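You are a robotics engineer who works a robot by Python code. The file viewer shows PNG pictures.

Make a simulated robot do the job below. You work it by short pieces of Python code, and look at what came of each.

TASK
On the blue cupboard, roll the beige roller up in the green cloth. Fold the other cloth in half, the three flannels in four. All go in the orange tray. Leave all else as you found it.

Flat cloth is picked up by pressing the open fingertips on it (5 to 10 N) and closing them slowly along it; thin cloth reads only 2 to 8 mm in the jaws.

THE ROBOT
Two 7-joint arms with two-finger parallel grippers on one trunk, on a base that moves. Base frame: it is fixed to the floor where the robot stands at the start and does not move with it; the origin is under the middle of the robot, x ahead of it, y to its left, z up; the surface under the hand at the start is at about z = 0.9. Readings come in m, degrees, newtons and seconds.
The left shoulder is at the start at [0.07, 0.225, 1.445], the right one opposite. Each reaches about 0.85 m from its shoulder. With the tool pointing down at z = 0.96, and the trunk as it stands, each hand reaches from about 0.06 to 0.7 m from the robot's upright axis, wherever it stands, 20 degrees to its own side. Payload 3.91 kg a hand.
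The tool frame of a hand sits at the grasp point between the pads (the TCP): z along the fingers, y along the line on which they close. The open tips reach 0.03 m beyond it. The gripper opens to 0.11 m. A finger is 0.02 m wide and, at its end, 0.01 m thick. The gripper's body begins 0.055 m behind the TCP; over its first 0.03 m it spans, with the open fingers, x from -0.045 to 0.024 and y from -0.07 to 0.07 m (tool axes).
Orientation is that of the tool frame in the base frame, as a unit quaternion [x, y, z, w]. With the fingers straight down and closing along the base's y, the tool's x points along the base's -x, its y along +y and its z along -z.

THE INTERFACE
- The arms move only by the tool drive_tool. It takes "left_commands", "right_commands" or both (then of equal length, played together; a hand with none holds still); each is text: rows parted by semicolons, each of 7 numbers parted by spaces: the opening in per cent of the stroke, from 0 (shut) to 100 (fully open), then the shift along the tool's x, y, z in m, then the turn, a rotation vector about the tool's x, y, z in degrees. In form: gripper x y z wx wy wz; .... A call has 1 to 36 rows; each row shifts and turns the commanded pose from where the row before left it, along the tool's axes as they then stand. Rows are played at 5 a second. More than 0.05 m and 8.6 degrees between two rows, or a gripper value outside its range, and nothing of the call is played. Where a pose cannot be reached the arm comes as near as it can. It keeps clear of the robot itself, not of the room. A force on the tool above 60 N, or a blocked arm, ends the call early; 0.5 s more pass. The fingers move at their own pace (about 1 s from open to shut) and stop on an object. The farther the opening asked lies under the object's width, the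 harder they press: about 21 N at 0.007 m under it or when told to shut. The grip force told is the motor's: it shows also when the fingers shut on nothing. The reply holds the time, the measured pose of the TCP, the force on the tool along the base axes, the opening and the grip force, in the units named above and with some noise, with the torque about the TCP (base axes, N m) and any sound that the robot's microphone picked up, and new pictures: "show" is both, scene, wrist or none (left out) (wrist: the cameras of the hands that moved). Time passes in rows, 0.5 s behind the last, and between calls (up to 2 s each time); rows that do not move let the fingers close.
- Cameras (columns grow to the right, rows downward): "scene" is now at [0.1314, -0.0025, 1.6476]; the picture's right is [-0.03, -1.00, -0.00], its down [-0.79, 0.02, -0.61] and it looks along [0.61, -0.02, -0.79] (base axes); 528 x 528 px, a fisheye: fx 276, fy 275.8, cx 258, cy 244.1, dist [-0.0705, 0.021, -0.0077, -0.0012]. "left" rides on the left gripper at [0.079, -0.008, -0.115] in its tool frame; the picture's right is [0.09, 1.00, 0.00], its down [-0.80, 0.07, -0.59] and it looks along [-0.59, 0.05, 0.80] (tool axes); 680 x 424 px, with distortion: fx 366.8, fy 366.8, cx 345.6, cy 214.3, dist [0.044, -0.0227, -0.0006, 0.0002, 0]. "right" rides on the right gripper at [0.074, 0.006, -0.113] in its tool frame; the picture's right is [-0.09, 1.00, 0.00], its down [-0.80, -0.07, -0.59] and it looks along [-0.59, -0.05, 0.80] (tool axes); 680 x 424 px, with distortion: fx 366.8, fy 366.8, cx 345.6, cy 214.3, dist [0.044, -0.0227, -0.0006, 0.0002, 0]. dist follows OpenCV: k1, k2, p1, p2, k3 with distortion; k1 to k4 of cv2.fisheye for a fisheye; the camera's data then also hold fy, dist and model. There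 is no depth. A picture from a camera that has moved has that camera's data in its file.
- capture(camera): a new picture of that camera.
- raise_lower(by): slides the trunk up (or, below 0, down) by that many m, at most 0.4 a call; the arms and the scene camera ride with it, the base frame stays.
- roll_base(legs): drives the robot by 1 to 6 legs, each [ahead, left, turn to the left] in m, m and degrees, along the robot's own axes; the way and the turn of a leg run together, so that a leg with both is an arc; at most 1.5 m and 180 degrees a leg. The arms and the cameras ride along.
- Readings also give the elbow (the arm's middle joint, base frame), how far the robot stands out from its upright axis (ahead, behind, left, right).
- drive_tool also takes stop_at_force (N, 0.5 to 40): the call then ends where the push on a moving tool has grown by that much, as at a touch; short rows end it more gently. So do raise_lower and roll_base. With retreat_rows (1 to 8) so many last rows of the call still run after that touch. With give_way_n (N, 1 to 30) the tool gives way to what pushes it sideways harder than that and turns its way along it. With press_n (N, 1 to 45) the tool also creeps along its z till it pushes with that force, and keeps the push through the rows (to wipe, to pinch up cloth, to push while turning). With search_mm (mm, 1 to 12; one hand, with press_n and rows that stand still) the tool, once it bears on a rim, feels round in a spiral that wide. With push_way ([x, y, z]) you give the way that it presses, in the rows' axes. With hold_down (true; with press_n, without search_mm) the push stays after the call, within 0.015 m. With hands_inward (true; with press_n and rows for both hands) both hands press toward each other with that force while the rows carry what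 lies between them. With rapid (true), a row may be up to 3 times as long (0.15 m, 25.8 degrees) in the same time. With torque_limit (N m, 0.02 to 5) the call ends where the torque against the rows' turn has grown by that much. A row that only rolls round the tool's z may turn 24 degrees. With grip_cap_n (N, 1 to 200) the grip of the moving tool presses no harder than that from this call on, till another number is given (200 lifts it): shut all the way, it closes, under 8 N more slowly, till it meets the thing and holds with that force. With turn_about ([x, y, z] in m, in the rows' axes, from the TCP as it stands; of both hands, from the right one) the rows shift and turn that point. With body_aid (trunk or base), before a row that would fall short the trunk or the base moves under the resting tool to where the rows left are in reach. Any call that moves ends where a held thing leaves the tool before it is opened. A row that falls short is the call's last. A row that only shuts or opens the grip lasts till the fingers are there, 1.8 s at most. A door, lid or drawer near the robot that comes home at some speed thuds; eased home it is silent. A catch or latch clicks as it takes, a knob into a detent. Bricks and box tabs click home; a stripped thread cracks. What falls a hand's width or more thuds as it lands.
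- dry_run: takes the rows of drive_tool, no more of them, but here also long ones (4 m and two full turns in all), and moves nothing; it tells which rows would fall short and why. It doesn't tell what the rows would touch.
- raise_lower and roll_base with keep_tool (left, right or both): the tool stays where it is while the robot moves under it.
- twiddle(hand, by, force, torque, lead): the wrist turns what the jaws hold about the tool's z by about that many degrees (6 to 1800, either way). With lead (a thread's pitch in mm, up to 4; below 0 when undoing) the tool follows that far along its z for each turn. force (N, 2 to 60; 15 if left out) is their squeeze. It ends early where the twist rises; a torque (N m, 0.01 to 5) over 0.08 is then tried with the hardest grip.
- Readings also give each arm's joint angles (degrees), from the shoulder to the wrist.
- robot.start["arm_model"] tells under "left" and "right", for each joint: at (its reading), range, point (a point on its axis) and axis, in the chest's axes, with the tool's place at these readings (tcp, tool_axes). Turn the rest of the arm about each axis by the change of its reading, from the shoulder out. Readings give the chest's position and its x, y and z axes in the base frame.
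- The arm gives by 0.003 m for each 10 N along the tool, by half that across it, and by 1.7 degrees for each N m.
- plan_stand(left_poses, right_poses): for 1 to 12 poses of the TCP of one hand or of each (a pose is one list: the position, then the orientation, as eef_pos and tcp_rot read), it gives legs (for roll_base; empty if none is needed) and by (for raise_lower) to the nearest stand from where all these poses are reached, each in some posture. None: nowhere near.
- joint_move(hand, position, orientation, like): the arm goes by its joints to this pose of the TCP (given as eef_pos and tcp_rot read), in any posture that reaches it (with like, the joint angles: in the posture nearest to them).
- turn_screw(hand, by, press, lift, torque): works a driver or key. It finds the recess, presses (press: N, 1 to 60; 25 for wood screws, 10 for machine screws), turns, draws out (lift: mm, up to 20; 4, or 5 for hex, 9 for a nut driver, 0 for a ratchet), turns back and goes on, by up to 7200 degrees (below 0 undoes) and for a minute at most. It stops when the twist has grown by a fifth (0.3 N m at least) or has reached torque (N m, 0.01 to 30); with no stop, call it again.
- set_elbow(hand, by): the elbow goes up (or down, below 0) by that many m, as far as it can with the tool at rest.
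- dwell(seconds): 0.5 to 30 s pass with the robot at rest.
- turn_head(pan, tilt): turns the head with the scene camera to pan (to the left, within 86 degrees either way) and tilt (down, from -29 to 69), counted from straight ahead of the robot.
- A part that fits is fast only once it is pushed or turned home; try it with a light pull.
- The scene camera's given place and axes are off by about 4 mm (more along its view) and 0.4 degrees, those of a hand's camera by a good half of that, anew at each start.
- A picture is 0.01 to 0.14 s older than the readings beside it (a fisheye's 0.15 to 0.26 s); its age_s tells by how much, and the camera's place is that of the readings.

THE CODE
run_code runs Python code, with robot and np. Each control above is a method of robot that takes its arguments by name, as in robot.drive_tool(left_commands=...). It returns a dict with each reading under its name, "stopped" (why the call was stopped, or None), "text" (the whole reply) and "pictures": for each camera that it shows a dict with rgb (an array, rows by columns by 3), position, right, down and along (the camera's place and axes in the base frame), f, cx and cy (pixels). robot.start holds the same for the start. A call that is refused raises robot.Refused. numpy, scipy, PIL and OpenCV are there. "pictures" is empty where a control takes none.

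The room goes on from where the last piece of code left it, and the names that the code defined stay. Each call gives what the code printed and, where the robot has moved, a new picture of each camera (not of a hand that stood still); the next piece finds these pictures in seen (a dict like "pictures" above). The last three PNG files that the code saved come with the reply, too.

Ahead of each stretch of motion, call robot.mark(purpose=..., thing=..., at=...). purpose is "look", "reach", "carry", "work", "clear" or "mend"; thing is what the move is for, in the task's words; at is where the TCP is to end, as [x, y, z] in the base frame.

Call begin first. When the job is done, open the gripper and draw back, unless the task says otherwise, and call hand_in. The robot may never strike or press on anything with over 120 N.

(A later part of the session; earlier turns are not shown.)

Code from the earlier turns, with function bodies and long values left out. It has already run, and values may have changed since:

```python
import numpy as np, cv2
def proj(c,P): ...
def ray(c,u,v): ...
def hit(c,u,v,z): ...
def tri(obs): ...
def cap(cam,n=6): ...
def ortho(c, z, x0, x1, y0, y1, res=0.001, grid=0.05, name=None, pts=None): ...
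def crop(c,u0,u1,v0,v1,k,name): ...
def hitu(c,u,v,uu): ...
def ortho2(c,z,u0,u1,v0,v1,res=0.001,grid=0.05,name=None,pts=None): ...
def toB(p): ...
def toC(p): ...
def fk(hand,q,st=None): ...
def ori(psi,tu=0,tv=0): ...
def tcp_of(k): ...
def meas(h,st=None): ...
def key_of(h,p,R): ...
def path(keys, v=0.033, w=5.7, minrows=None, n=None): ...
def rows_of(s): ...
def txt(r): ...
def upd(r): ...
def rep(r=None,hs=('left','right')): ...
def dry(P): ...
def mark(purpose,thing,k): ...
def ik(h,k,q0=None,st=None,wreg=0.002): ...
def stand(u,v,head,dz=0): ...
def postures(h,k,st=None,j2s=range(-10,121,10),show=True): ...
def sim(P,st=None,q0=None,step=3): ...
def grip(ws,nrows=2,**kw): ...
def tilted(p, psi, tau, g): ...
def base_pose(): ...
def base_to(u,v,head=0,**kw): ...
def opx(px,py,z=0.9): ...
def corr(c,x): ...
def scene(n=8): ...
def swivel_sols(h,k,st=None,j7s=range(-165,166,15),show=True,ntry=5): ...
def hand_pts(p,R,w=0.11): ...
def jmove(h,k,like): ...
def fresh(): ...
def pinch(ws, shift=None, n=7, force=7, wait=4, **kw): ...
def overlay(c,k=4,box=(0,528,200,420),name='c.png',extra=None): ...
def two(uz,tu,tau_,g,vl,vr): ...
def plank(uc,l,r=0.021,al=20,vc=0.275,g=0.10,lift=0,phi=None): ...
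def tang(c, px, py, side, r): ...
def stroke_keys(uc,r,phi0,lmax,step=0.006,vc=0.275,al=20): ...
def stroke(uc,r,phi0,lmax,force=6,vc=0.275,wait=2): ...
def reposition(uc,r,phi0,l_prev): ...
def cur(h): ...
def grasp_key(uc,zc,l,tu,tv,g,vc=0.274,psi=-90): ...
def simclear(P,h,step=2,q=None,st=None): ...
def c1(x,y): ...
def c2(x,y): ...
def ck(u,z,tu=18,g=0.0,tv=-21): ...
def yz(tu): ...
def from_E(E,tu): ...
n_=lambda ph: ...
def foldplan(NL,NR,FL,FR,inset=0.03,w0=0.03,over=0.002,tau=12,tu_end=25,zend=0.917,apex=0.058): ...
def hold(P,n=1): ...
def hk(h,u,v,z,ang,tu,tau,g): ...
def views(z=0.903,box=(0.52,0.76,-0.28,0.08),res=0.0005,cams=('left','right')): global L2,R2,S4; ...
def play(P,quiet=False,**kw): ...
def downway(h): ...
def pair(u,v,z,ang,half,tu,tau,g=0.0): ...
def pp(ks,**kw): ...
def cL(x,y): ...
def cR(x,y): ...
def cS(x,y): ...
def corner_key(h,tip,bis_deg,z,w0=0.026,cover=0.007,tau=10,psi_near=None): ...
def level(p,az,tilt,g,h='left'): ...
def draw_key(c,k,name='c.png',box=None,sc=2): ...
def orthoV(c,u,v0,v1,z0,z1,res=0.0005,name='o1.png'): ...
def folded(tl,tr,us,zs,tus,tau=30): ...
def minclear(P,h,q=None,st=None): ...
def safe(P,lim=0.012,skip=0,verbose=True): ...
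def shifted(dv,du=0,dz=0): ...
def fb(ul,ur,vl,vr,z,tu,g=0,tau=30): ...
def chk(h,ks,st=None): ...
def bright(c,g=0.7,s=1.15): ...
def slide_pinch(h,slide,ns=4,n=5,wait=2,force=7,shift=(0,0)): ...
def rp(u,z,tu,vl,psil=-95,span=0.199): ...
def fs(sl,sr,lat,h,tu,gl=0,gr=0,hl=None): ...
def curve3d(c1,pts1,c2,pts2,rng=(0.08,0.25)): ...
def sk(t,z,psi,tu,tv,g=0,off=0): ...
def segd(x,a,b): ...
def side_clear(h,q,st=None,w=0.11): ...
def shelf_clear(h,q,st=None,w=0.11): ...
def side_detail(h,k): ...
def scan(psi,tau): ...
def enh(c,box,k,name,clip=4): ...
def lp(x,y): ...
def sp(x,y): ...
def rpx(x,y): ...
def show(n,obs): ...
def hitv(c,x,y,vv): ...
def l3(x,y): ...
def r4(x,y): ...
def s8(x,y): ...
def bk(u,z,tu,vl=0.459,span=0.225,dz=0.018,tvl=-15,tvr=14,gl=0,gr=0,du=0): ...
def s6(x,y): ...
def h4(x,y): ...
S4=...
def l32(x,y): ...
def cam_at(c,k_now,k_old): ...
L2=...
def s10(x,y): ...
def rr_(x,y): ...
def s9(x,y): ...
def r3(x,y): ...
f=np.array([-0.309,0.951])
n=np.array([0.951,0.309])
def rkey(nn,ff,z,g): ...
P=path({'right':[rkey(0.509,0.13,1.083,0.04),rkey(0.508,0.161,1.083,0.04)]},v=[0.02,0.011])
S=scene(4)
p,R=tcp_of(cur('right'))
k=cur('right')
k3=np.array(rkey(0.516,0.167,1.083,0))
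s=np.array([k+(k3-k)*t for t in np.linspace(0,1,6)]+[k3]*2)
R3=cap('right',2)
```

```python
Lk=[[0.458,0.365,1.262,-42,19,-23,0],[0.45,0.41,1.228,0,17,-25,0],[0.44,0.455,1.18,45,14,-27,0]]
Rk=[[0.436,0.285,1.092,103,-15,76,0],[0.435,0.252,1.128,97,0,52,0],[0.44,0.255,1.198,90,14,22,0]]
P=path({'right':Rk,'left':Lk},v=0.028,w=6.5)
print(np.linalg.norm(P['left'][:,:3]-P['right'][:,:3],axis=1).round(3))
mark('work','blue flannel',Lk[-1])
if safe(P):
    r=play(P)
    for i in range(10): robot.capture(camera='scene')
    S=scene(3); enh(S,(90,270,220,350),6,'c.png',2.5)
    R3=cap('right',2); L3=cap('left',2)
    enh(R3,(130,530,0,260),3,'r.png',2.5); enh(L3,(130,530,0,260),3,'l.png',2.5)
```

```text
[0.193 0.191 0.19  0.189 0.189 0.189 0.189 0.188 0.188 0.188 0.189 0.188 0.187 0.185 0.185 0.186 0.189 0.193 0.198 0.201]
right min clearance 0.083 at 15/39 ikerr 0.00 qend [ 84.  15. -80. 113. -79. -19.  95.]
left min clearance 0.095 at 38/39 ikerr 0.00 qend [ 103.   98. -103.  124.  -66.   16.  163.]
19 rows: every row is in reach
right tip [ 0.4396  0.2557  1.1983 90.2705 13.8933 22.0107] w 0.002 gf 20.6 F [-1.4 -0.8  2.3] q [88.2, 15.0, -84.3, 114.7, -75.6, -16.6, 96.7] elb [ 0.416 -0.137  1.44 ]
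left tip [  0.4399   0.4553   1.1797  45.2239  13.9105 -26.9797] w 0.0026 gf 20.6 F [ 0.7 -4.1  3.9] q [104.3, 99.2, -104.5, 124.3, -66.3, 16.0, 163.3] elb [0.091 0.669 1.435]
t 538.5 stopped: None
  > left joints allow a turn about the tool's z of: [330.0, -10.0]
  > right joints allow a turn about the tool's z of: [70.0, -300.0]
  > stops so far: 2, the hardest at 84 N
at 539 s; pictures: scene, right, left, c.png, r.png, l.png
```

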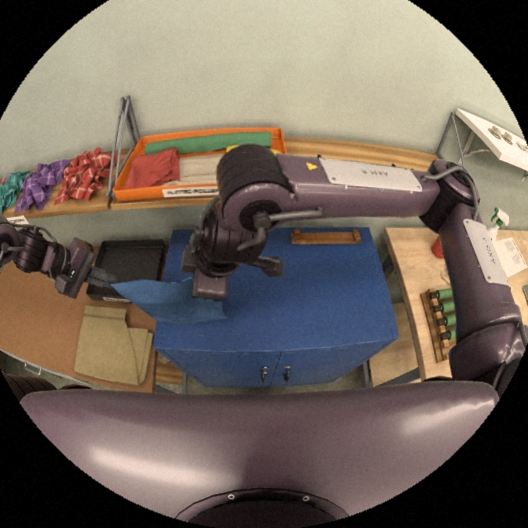

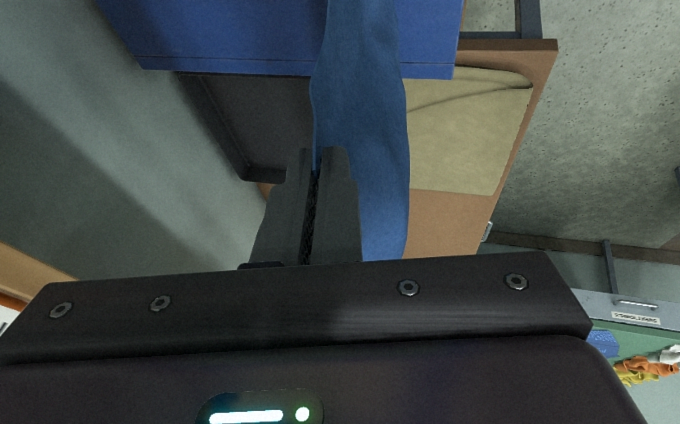

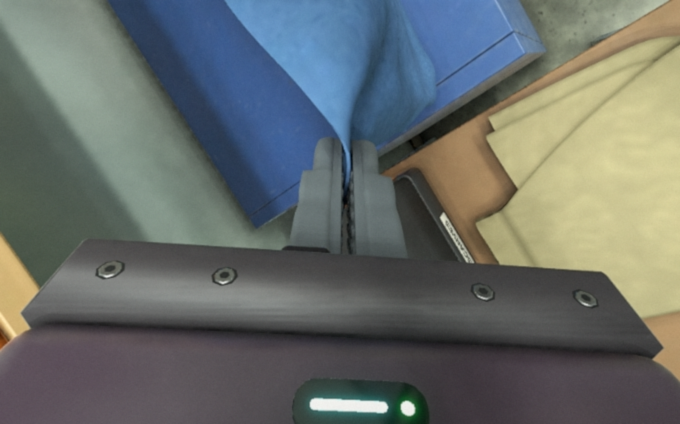

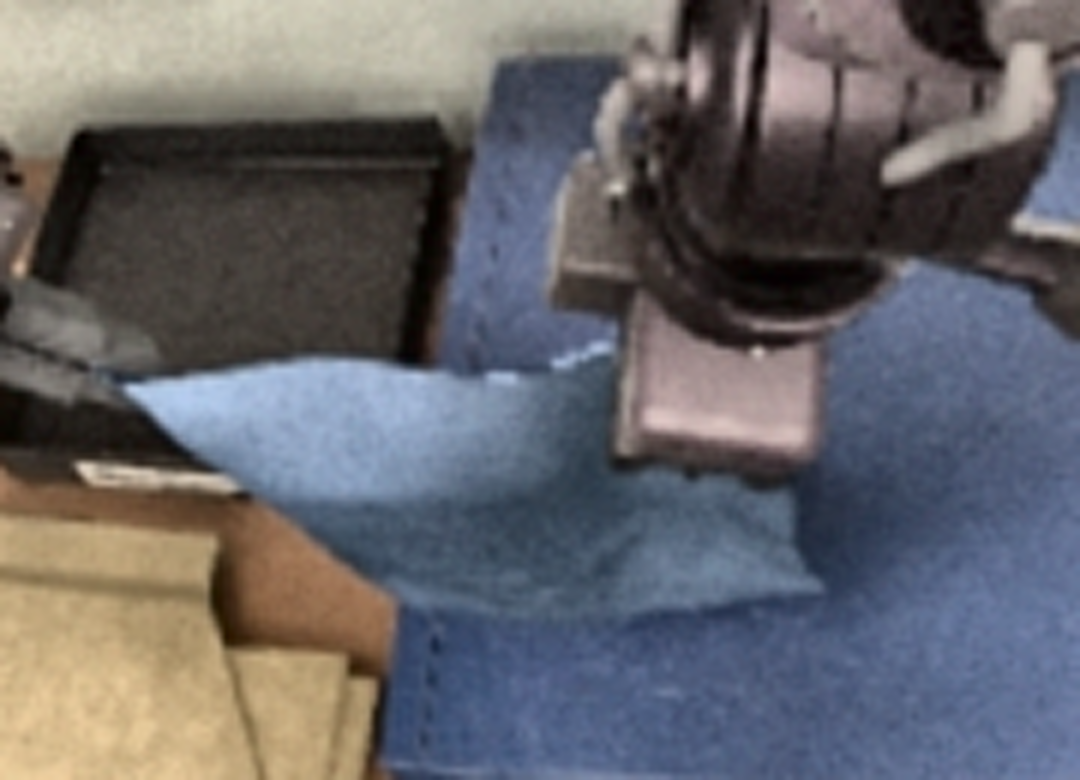

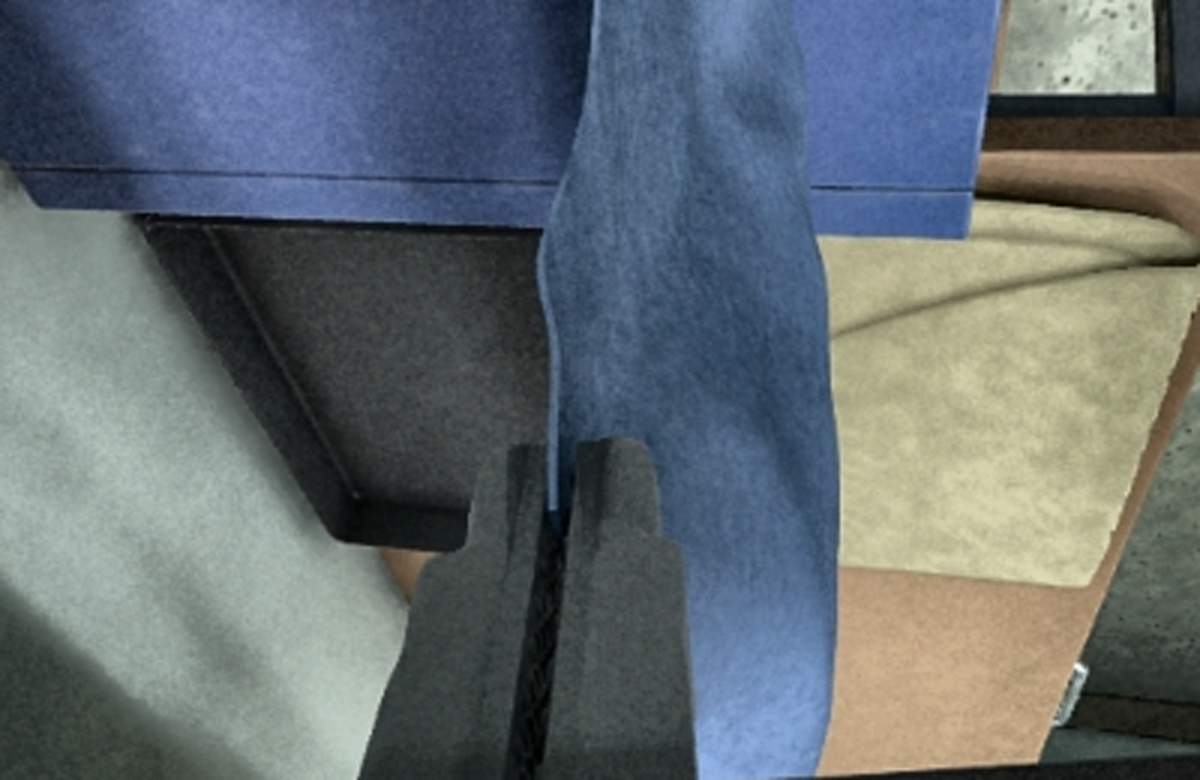

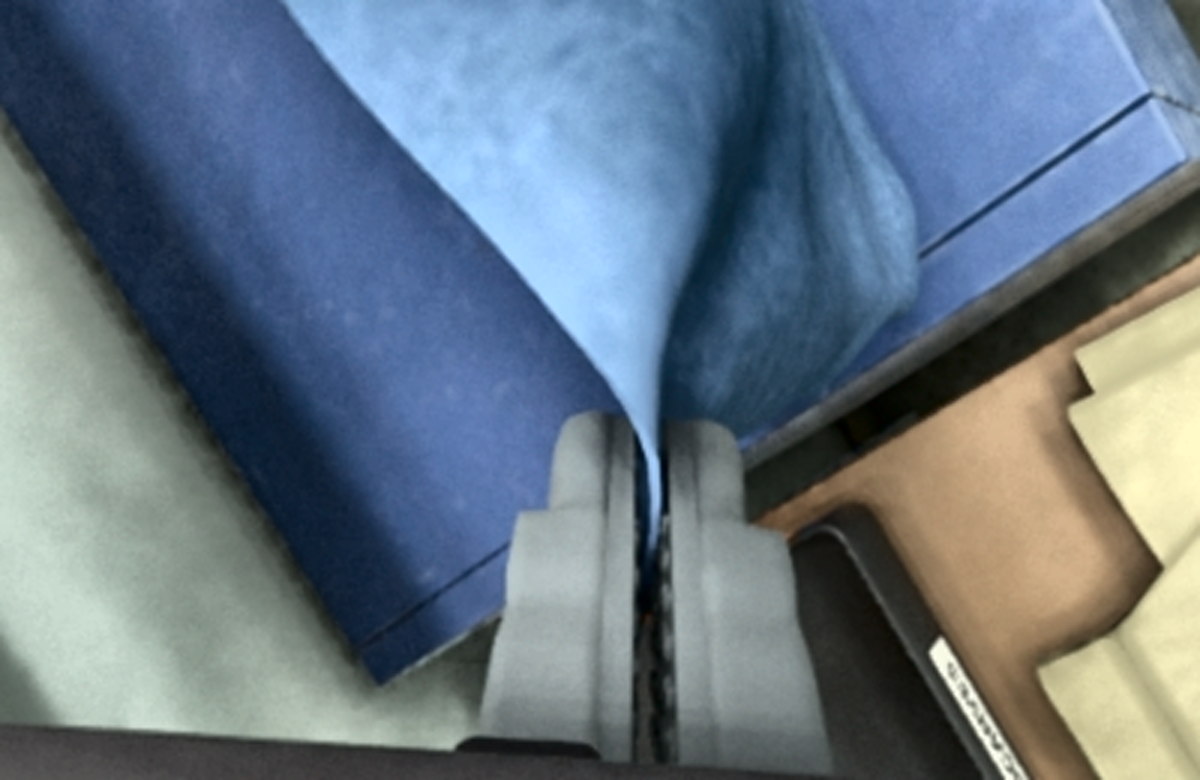

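```python
def s6(x,y): return (90+x/6-0.5,220+y/6-0.5)
show('lobe',[(L3,*r3(915,250)),(S,*s6(520,612))])
show('lobe',[(L3,*r3(830,385)),(S,*s6(395,600))])
for nm,px in(('BR',(823,590)),('mid',(640,612)),('mid2',(520,612)),('BL',(395,600))):
    print(nm,[toC(hit(S,*s6(*px),z)).round(3).tolist() for z in(0.93,0.96,0.99)])
for px in((870,130),(915,220),(910,300),(830,385),(750,437)):
    print(px,[toC(hit(L3,*r3(*px),z)).round(3).tolist() for z in(0.96,0.99)])
```

```text
lobe [0.496 0.41  0.801] [array([-6.1,  2.1]), array([-0.7,  2.2])] dist 0.48
lobe [0.49  0.447 0.905] [array([ 16.8, -10.6]), array([ 0.1, -6.9])] dist 0.387
BR [[0.47, 0.222, 0.93], [0.458, 0.219, 0.96], [0.445, 0.215, 0.99]]
mid [[0.457, 0.309, 0.93], [0.445, 0.302, 0.96], [0.434, 0.295, 0.99]]
mid2 [[0.454, 0.368, 0.93], [0.443, 0.359, 0.96], [0.432, 0.349, 0.99]]
BL [[0.457, 0.434, 0.93], [0.446, 0.421, 0.96], [0.434, 0.409, 0.99]]
(870, 130) [[0.441, 0.392, 0.96], [0.434, 0.398, 0.99]]
(915, 220) [[0.442, 0.421, 0.96], [0.435, 0.425, 0.99]]
(910, 300) [[0.456, 0.44, 0.96], [0.447, 0.442, 0.99]]
(830, 385) [[0.492, 0.448, 0.96], [0.48, 0.45, 0.99]]
(750, 437) [[0.526, 0.448, 0.96], [0.512, 0.45, 0.99]]
at 539 s; pictures: none, as the robot has not moved
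```

```python
def bk2(u,z,tu,vl=0.472,span=0.209,dz=-0.018,tvl=-20,tvr=22,gl=0,gr=0,du=0): return [u+du,vl,z+dz,47,tu,tvl,gl],[u,vl-span,z,90,tu,tvr,gr]
ks=[bk2(0.428,1.16,13,tvl=-24),bk2(0.44,1.128,15),bk2(0.50,1.083,21,tvl=-16),bk2(0.565,1.03,27,tvl=-14),bk2(0.615,0.99,32,tvl=-14)]
P=pp(ks,v=0.021)
mark('work','blue flannel',ks[-1][0])
if safe(P):
    r=play(P)
    views(z=0.902,box=(0.40,0.66,0.18,0.52),res=0.0005)
    enh(S4,(140,250,250,345),10,'c.png',3)
```

```text
left min clearance 0.064 at 18/31 ikerr 0.00 qend [  78.   62. -120.   88.  -14.   -5.  159.]
right min clearance 0.041 at 30/31 ikerr 0.00 qend [  72.    8. -111.   75.  -26.  -29.   54.]
15 rows: every row is in reach
left tip [  0.6166   0.4695   0.9725  46.8887  32.0121 -14.327 ] w 0.0026 gf 20.8 F [-0.3 -3.6  4.3] q [75.4, 63.9, -116.5, 89.2, -14.8, -5.1, 157.7] elb [0.259 0.633 1.399]
right tip [ 0.6149  0.2609  0.9897 89.9425 32.0723 21.9038] w 0.002 gf 20.8 F [-1.9 -0.3  1.2] q [73.7, 8.5, -111.9, 77.2, -26.4, -30.1, 56.5] elb [ 0.407 -0.104  1.354]
t 543.6 stopped: None
  > left joints allow a turn about the tool's z of: [340.0, -20.0]
  > right joints allow a turn about the tool's z of: [220.0, -260.0]
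  > stops so far: 2, the hardest at 84 N
at 544 s; pictures: scene, right, left, o1.png, c.png
```

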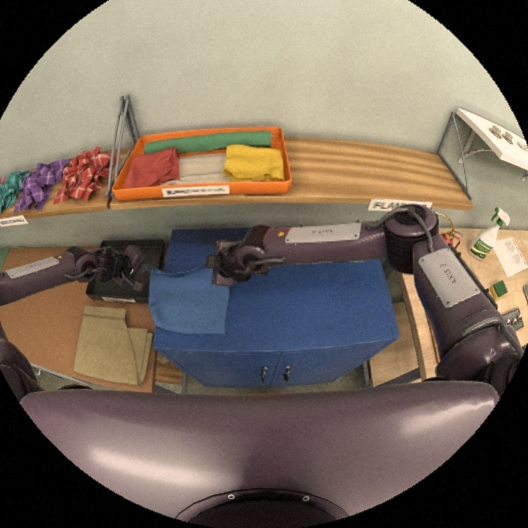

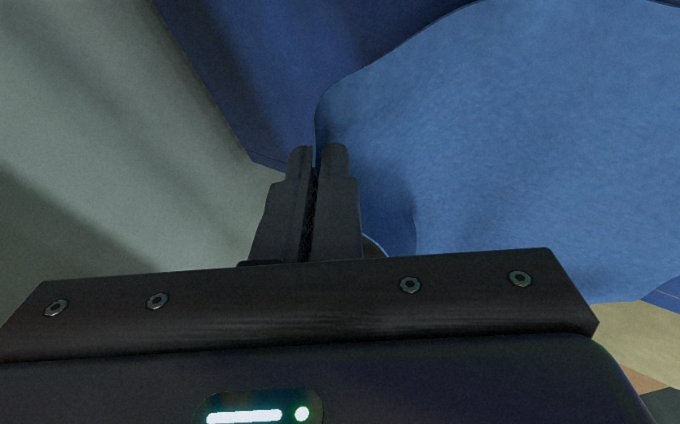

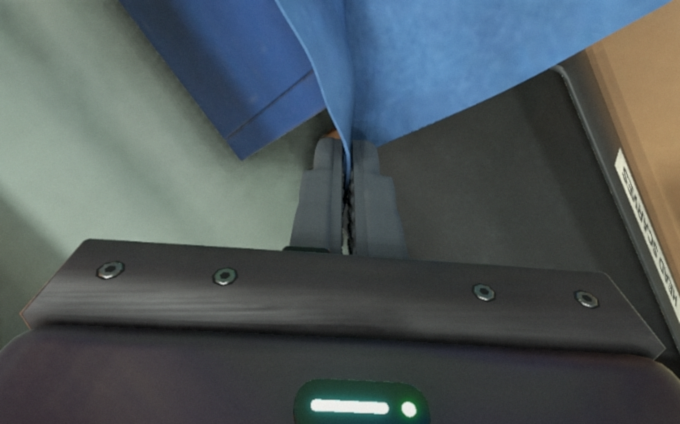

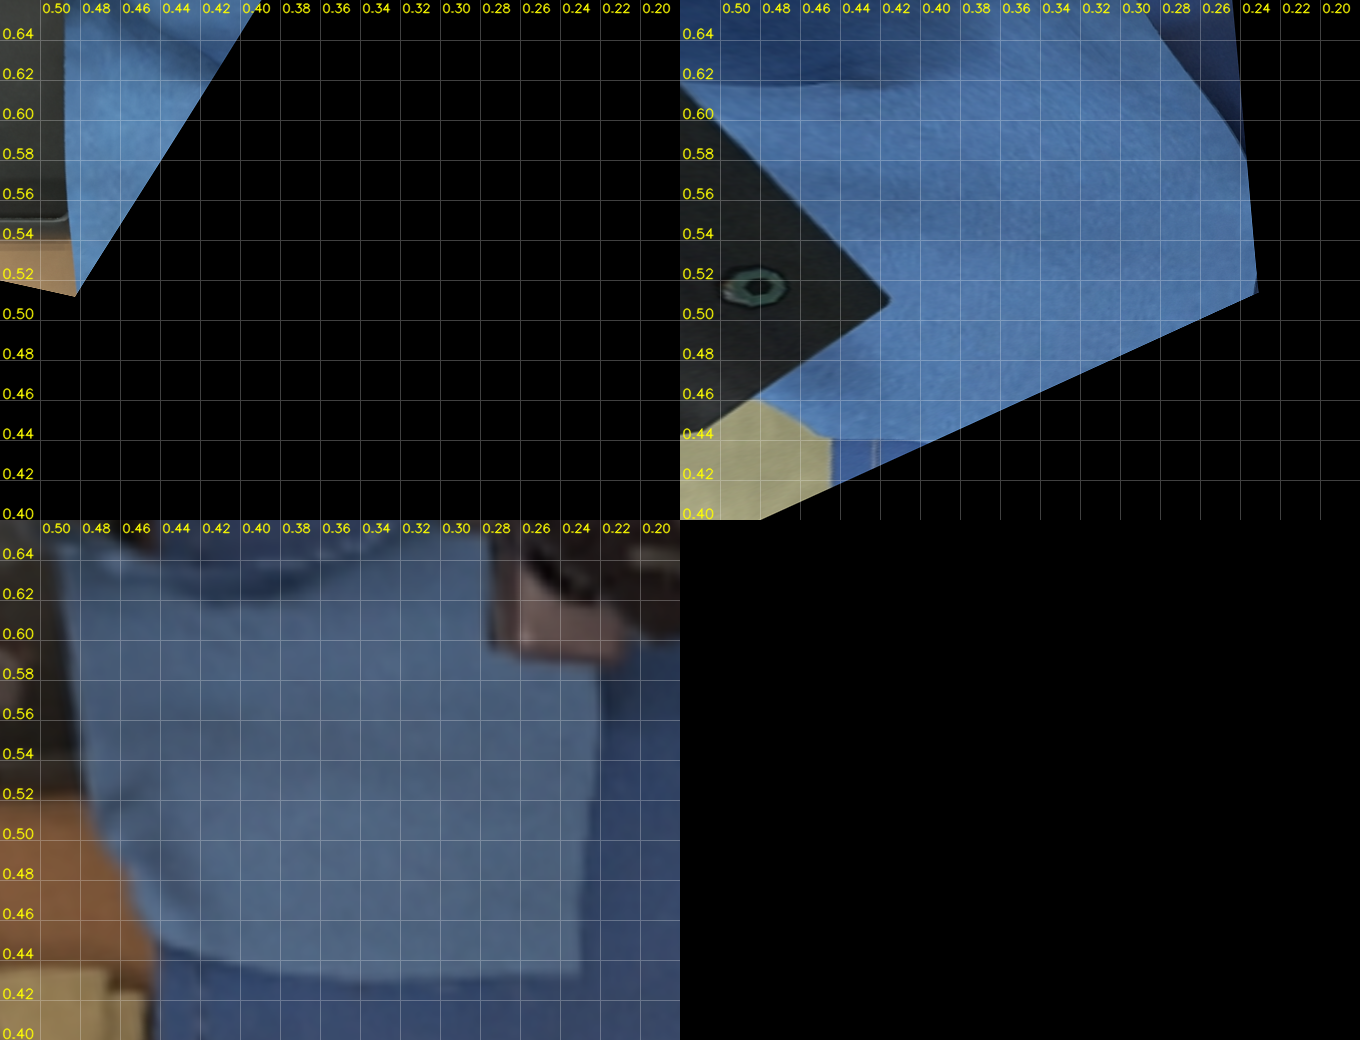

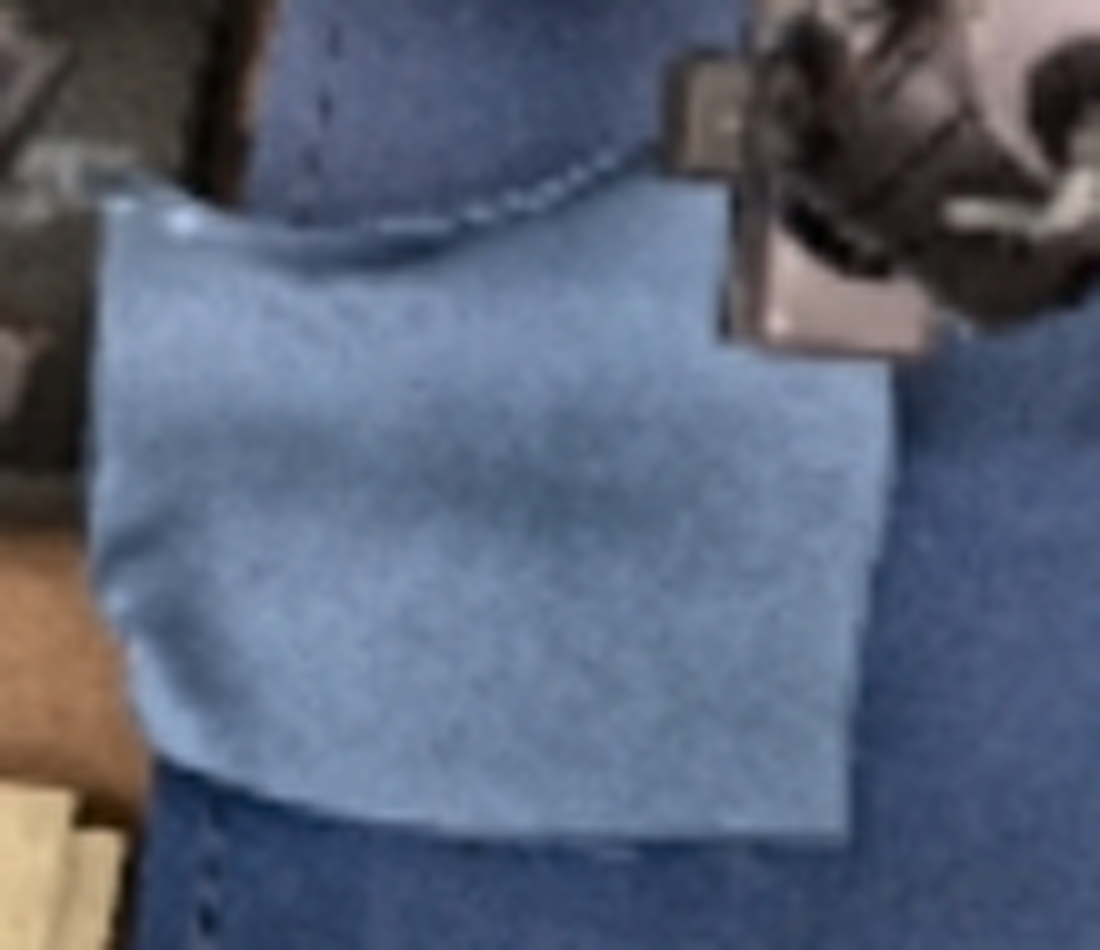

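```python
kl=[0.660,0.478,0.966,47,37,-14,0]; kr=[0.657,0.265,0.98,90,37,22,0]
P=pp([(kl,kr)],v=0.012)
mark('work','blue flannel',kl)
if safe(P):
    r=play(P)
    views(z=0.902,box=(0.40,0.66,0.18,0.52),res=0.0005,cams=('right',))
    enh(S4,(140,250,240,345),10,'c.png',3)
```

```text
left min clearance 0.064 at 6/9 ikerr 0.00 qend [  72.   58. -116.   79.   -9.   -3.  158.]
right min clearance 0.035 at 8/9 ikerr 0.00 qend [  72.    4. -115.   66.  -20.  -28.   52.]
4 rows: every row is in reach
left tip [  0.6598   0.4789   0.966   47.0192  37.0176 -13.9998] w 0.0026 gf 21.1 F [ 1.4 -4.7  4.3] q [70.0, 59.3, -111.8, 80.3, -10.1, -3.6, 155.7] elb [0.275 0.619 1.381]
right tip [ 0.6577  0.266   0.9799 89.8745 36.9775 22.2282] w 0.002 gf 20.6 F [-2.6  0.6  0.3] q [71.6, 4.7, -113.7, 67.4, -19.5, -28.5, 51.6] elb [ 0.404 -0.085  1.343]
t 545.0 stopped: None
  > left joints allow a turn about the tool's z of: [340.0, -20.0]
  > right joints allow a turn about the tool's z of: [200.0, -260.0]
  > stops so far: 2, the hardest at 84 N
at 545 s; pictures: scene, right, left, o1.png, c.png
```

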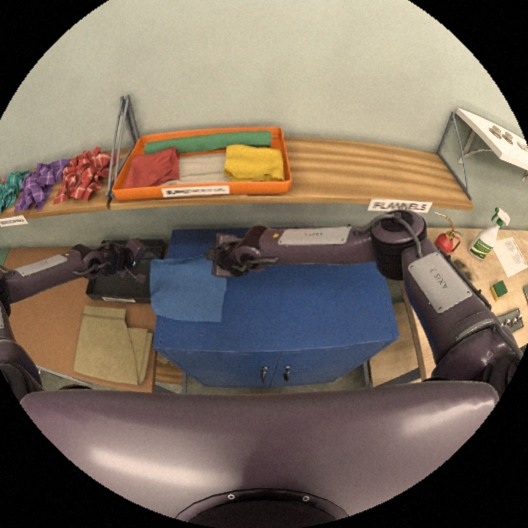

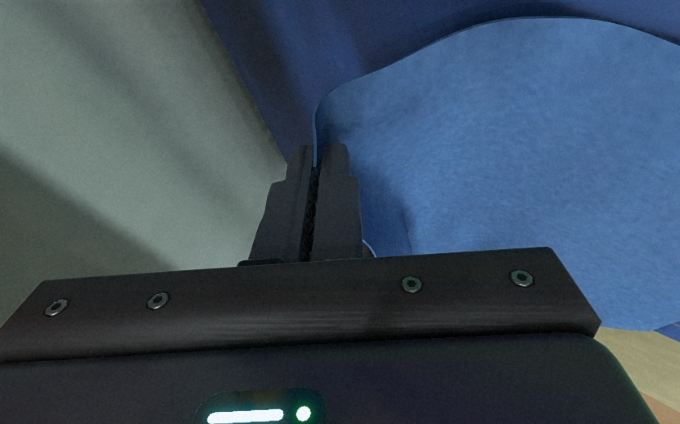

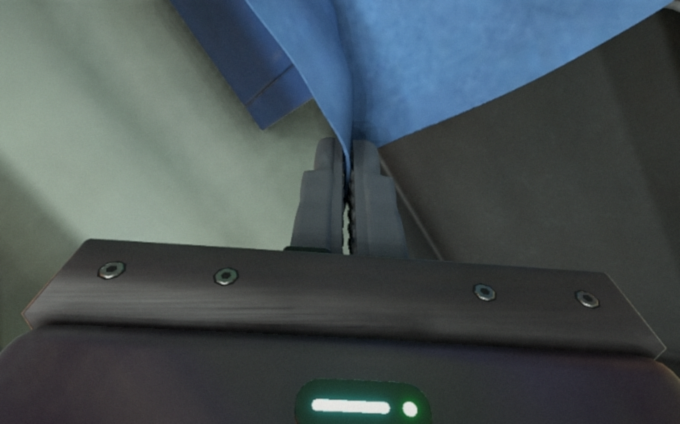

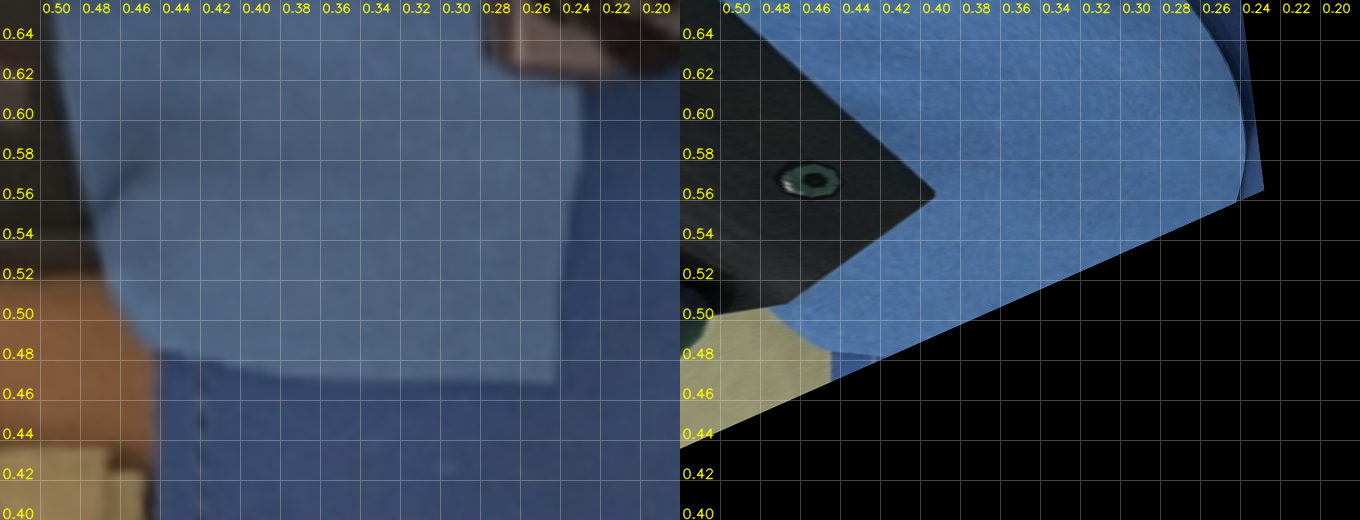

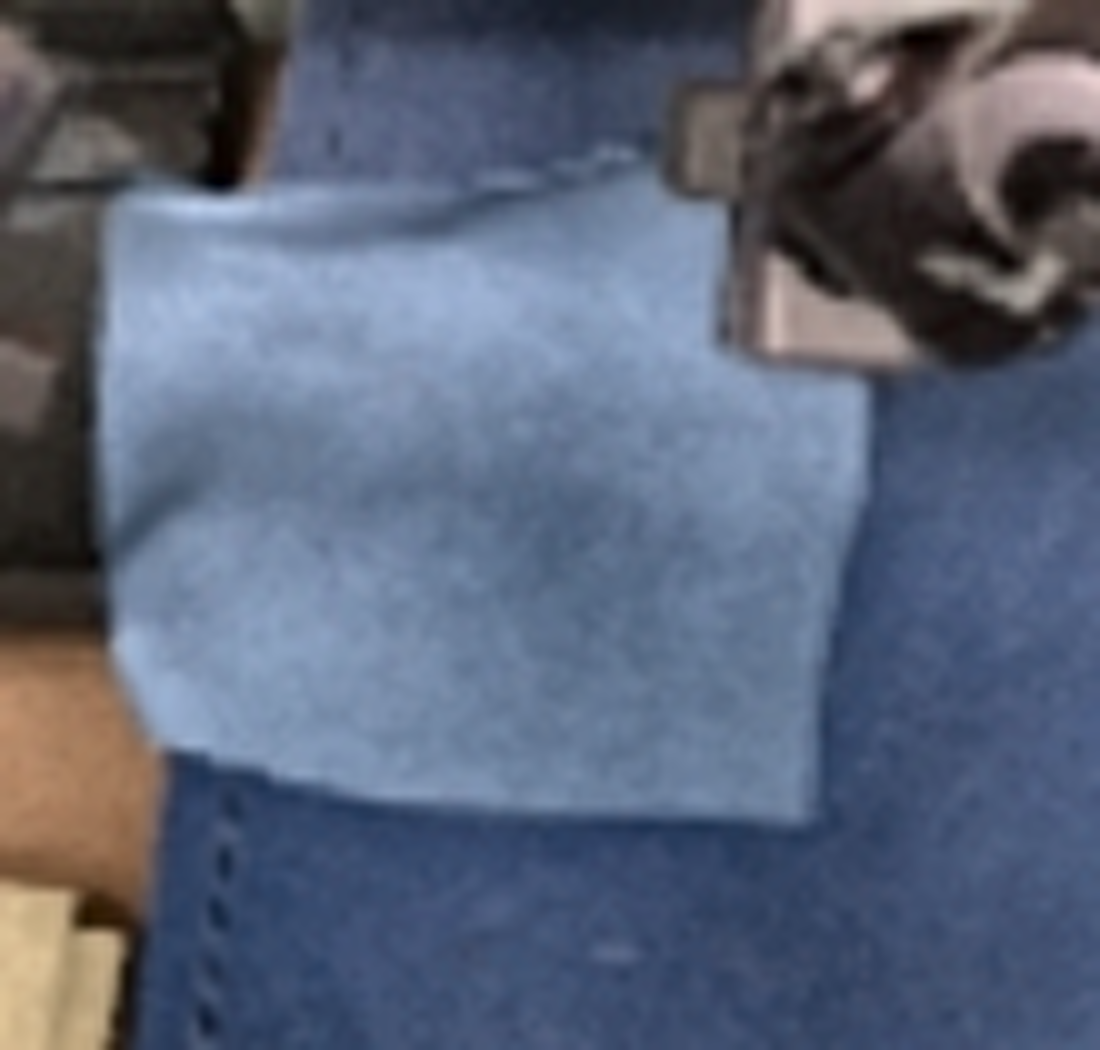

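```python
Rk=[[0.612,0.262,0.993,88,34,22,0],[0.572,0.261,0.994,87,31,22,0],[0.526,0.260,0.976,86,28,22,0],[0.490,0.260,0.943,86,26,22,0],[0.478,0.260,0.915,86,26,22,0]]
Lk=[[0.626,0.476,0.974,47,34,-14,0],[0.593,0.475,0.976,47,31,-14,0],[0.554,0.474,0.962,47,29,-14,0],[0.525,0.473,0.937,47,28,-14,0],[0.515,0.473,0.915,47,28,-14,0]]
P=path({'right':Rk,'left':Lk},v=0.02)
print(np.linalg.norm(P['left'][:,:3]-P['right'][:,:3],axis=1).round(3))
# lowest points of the left hand at the end
p,R=tcp_of(Lk[-1]); print([ (p+R@np.array([x,y,z])).round(3).tolist() for x,y,z in((-.045,.07,-.055),(.024,.07,-.055),(-.045,-.07,-.055),(.024,-.07,-.055))])
p,R=tcp_of(Rk[-1]); print([ (p+R@np.array([x,y,z])).round(3).tolist() for x,y,z in((-.045,.07,-.055),(.024,.07,-.055),(-.045,-.07,-.055),(.024,-.07,-.055))])
mark('work','blue flannel',Lk[-1])
if safe(P):
    r=play(P)
    views(z=0.904,box=(0.42,0.66,0.18,0.52),res=0.0005)
    enh(S4,(140,250,250,340),10,'c.png',3)
```

```text
[0.213 0.214 0.215 0.215 0.216 0.216 0.216 0.216 0.216 0.216 0.216 0.216]
[[0.462, 0.57, 0.959], [0.418, 0.518, 0.949], [0.547, 0.483, 1.029], [0.502, 0.431, 1.019]]
[[0.377, 0.281, 0.975], [0.379, 0.218, 0.948], [0.504, 0.26, 1.031], [0.505, 0.197, 1.004]]
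right min clearance 0.035 at 0/23 ikerr 0.00 qend [  64.   10. -117.   87.  -20.  -40.   60.]
left min clearance 0.064 at 2/23 ikerr 0.00 qend [  65.   69. -118.   96.   -8.   -9.  153.]
11 rows: every row is in reach
right tip [ 0.4784  0.2607  0.9152 86.0155 26.2282 21.7707] w 0.002 gf 21.5 F [-2.2 -0.6  2.1] q [63.5, 9.8, -117.3, 87.2, -20.2, -40.7, 60.3] elb [ 0.384 -0.112  1.304]
left tip [  0.5148   0.4732   0.9154  47.1404  28.0563 -14.0064] w 0.0026 gf 20.7 F [ 1.  -2.3  4.8] q [65.2, 69.9, -118.1, 96.3, -7.4, -9.1, 152.8] elb [0.222 0.647 1.387]
t 548.0 stopped: None
  > left joints allow a turn about the tool's z of: [330.0, -20.0]
  > right joints allow a turn about the tool's z of: [230.0, -270.0]
  > stops so far: 2, the hardest at 84 N
at 548 s; pictures: scene, right, left, o1.png, c.png
```

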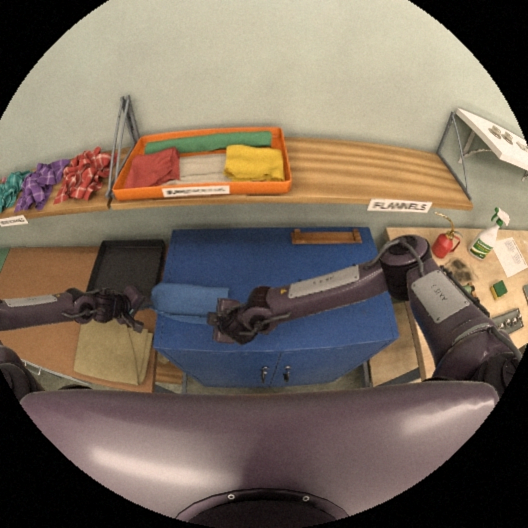

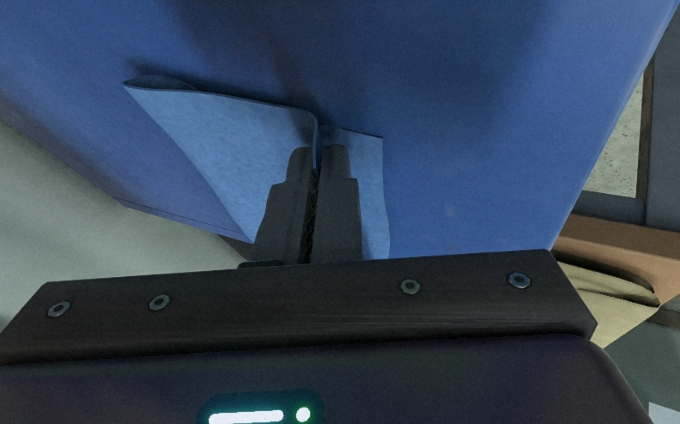

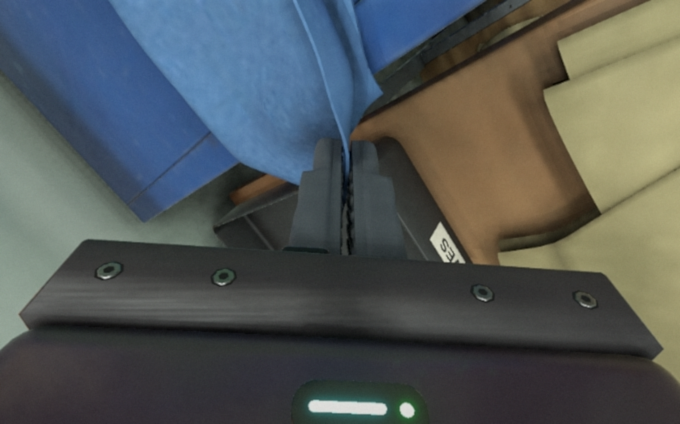

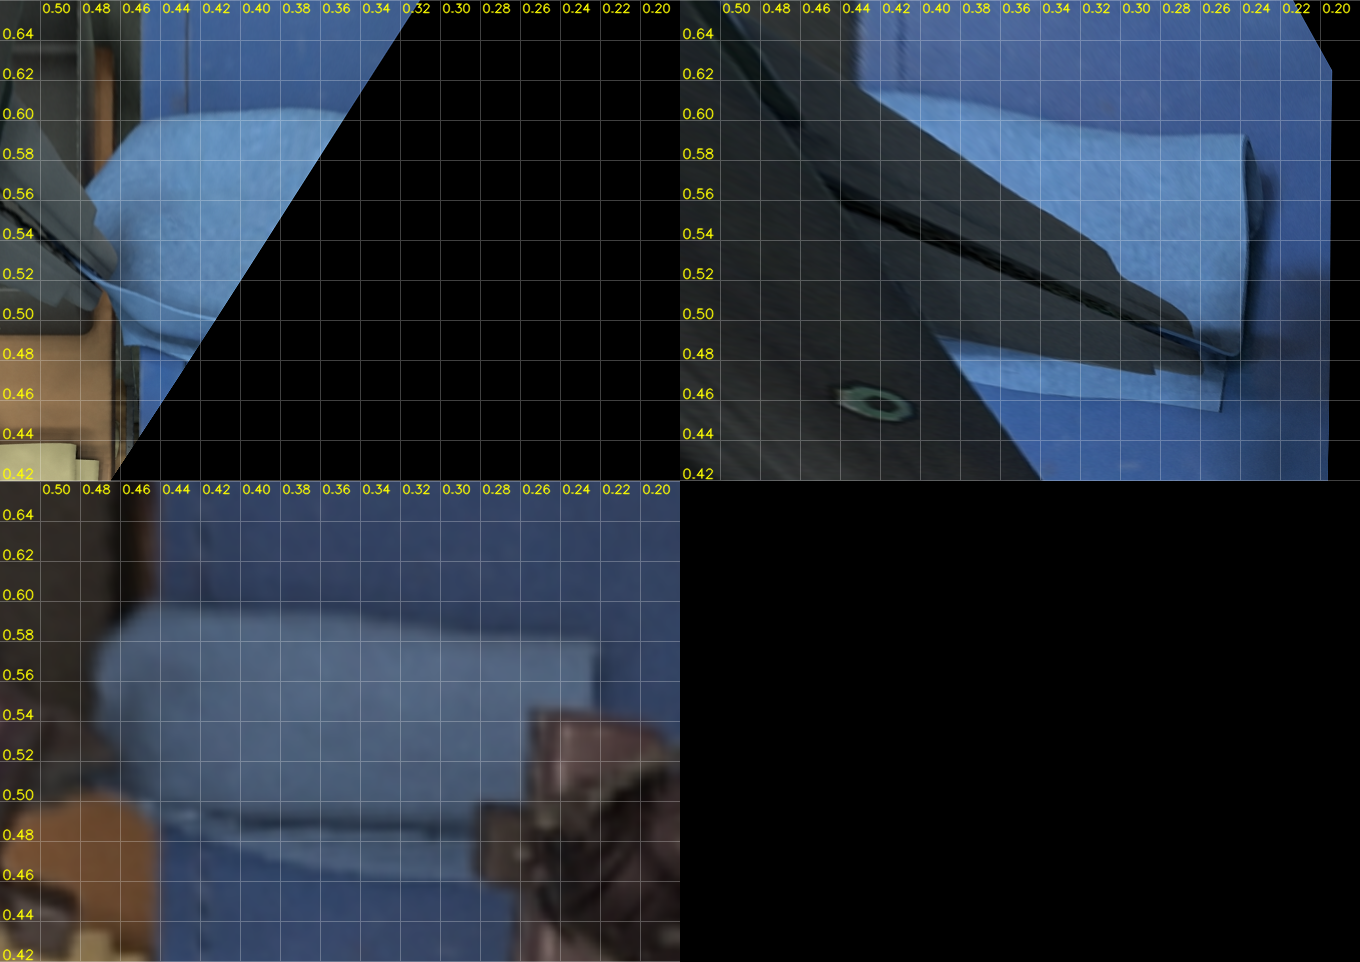

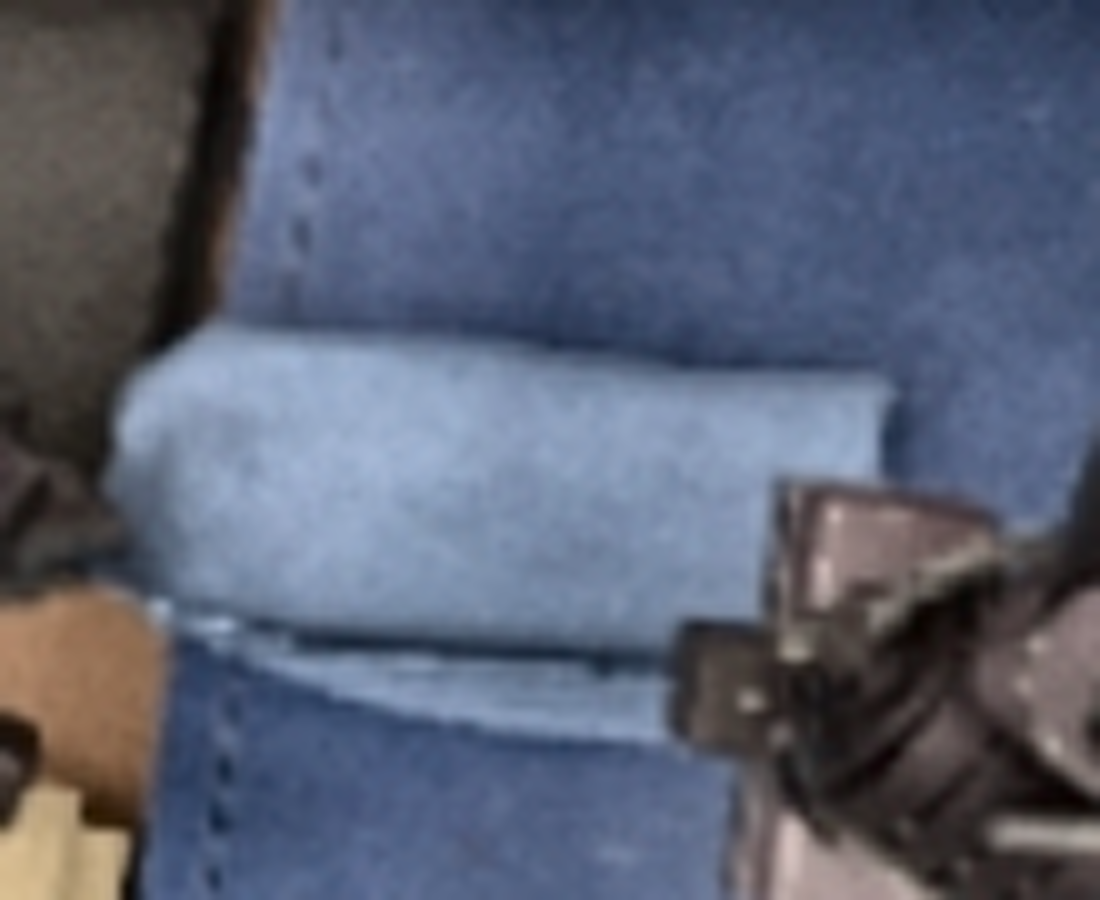

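```python
Er=np.array([0.52,0.24]); an=-7
def flip(k): k=list(k); k[3]+=180; return k
seq=[level([0.54,0.53,0.92],-74,64,0.06),level([0.545,0.445,0.893],-76,68,0.08),sk(0.20,0.93,-163,18,-52),sk(0.167,0.99,-168,18,-20),sk(0.118,1.0,-172,18,0),sk(0.07,0.987,-176,18,18),sk(0.04,0.925,-180,18,35),
 sk(0.11,0.913,-180,26,-6),[0.47,0.33,1.15,-180,20,-6,0],[0.465,0.33,1.31,-180,28,-8,0],[0.50,0.33,1.435,-180,40,-10,0],[0.59,0.35,1.455,-180,35,-8,0],[0.685,0.37,1.41,-180,30,-6,0],[0.685,0.29,1.37,-180,28,-6,0],[0.685,0.21,1.295,-180,26,-6,0]]
q=None;k0=cur('left')
for k in seq:
    k=np.array(flip(k))
    for t in(0.33,0.66,1): q,e=ik('left',k0+(k-k0)*t,q)
    k0=k; print(np.round(k,3),q.round(0),round(e,2),round(shelf_clear('left',q,None,k[6]),3))
```

```text
[  0.54    0.53    0.92   16.     17.641 -61.521   0.06 ] [ 41.  36. -96.   8.   0.  88. 133.] 0.07 0.186
[  0.545   0.445   0.893  14.     16.451 -65.98    0.08 ] [ 39.  32. -94.  15.   1.  82. 132.] 0.0 0.201
[  0.544   0.439   0.93   10.     11.529 -53.806   0.   ] [  57.   53. -110.   57.   -8.   55.  128.] 0.0 0.131
[  0.54    0.406   0.99    5.     15.428 -22.045   0.   ] [  80.   65. -115.   97.  -32.    3.  125.] 0.0 0.062
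[ 0.534  0.357  1.     1.    17.866 -2.194  0.   ] [  84.   50. -115.  106.  -49.  -24.  140.] 0.0 0.067
[ 0.529  0.309  0.987 -3.    20.059 15.672  0.   ] [  81.   25. -115.   96.  -72.  -35.  161.] 0.0 0.06
[ 0.525  0.28   0.925 -7.    22.131 32.545  0.   ] [  69.   -1. -122.   67.  -83.  -37.  166.] 0.0 0.095
[ 0.533  0.349  0.913 -7.    25.075 -9.124  0.   ] [  82.   43. -138.   98.  -13.  -24.  126.] 0.0 0.12
[ 0.47  0.33  1.15  0.   20.   -6.    0.  ] [ 118.   56. -126.  133.  -59.  -14.  161.] 0.0 0.108
[ 0.465  0.33   1.31   0.    28.    -8.     0.   ] [ 140.   64. -112.  141.  -74.    7.  168.] 0.0 0.128
[  0.5     0.33    1.435   0.     40.    -10.      0.   ] [ 150.   62. -104.  133.  -78.   12.  165.] 0.0 0.192
[ 0.59   0.35   1.455  0.    35.    -8.     0.   ] [ 145.   51. -110.  108.  -76.   14.  149.] 0.0 0.185
[ 0.685  0.37   1.41   0.    30.    -6.     0.   ] [ 134.   39. -116.   85.  -70.   16.  137.] 0.0 0.111
[ 0.685  0.29   1.37   0.    28.    -6.     0.   ] [ 129.   30. -114.   86.  -67.   14.  147.] 0.0 0.101
[ 0.685  0.21   1.295  0.    26.    -6.     0.   ] [ 120.   20. -113.   84.  -63.    9.  156.] 0.0 0.027
at 548 s; pictures: none, as the robot has not moved
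```

```python
mark('clear','blue flannel',[0.46,0.06,1.0,100,20,30,0.03])
r=grip({'left':0.028,'right':0.022},nrows=3,quiet=True)
Rk=[[0.470,0.259,0.945,86,26,22,0.028],[0.462,0.235,0.975,88,24,24,0.03],[0.46,0.15,0.995,94,22,27,0.03],[0.46,0.06,1.0,100,20,30,0.03]]
Lk=[[0.505,0.478,0.952,44,28,-14,0.032],[0.508,0.505,0.975,-10,26,-20,0.04],[0.52,0.535,0.965,-90,22,-38,0.052],level([0.53,0.535,0.925],-72,62,0.06)]
P=path({'right':Rk,'left':Lk},v=0.02,w=8)
if safe(P):
    r=play(P)
    views(z=0.903,box=(0.42,0.66,0.18,0.52),res=0.0005,cams=('left',))
    enh(S4,(140,250,250,340),10,'c.png',3)
    enh(L2,(100,600,0,280),2.5,'l.png',2)
```

```text
right min clearance 0.141 at 28/65 ikerr 0.00 qend [  82.   55. -128.  117.  -12.  -19.   32.]
left min clearance 0.127 at 36/65 ikerr 0.00 qend [  40.   46. -102.   24.   29.   78.  -22.]
32 rows: every row is in reach
right tip [  0.4597   0.0601   1.0002 100.0034  20.1124  29.9776] w 0.0299 gf 0.0 F [-0.3  0.3  0.9] q [79.1, 56.0, -125.2, 118.3, -12.9, -19.9, 30.4] elb [ 0.299 -0.318  1.4  ]
left tip [   0.529     0.5347    0.9244 -162.1321   19.1374  -59.3825] w 0.0597 gf 0.0 F [-2.  -1.5 -2. ] q [39.3, 46.6, -100.8, 25.4, 27.7, 77.9, -23.5] elb [0.254 0.576 1.273]
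t 557.2 stopped: None
  > left joints allow a turn about the tool's z of: [160.0, -250.0]
  > right joints allow a turn about the tool's z of: [150.0, -210.0]
  > stops so far: 2, the hardest at 84 N
at 557 s; pictures: scene, right, left, o1.png, c.png, l.png
```

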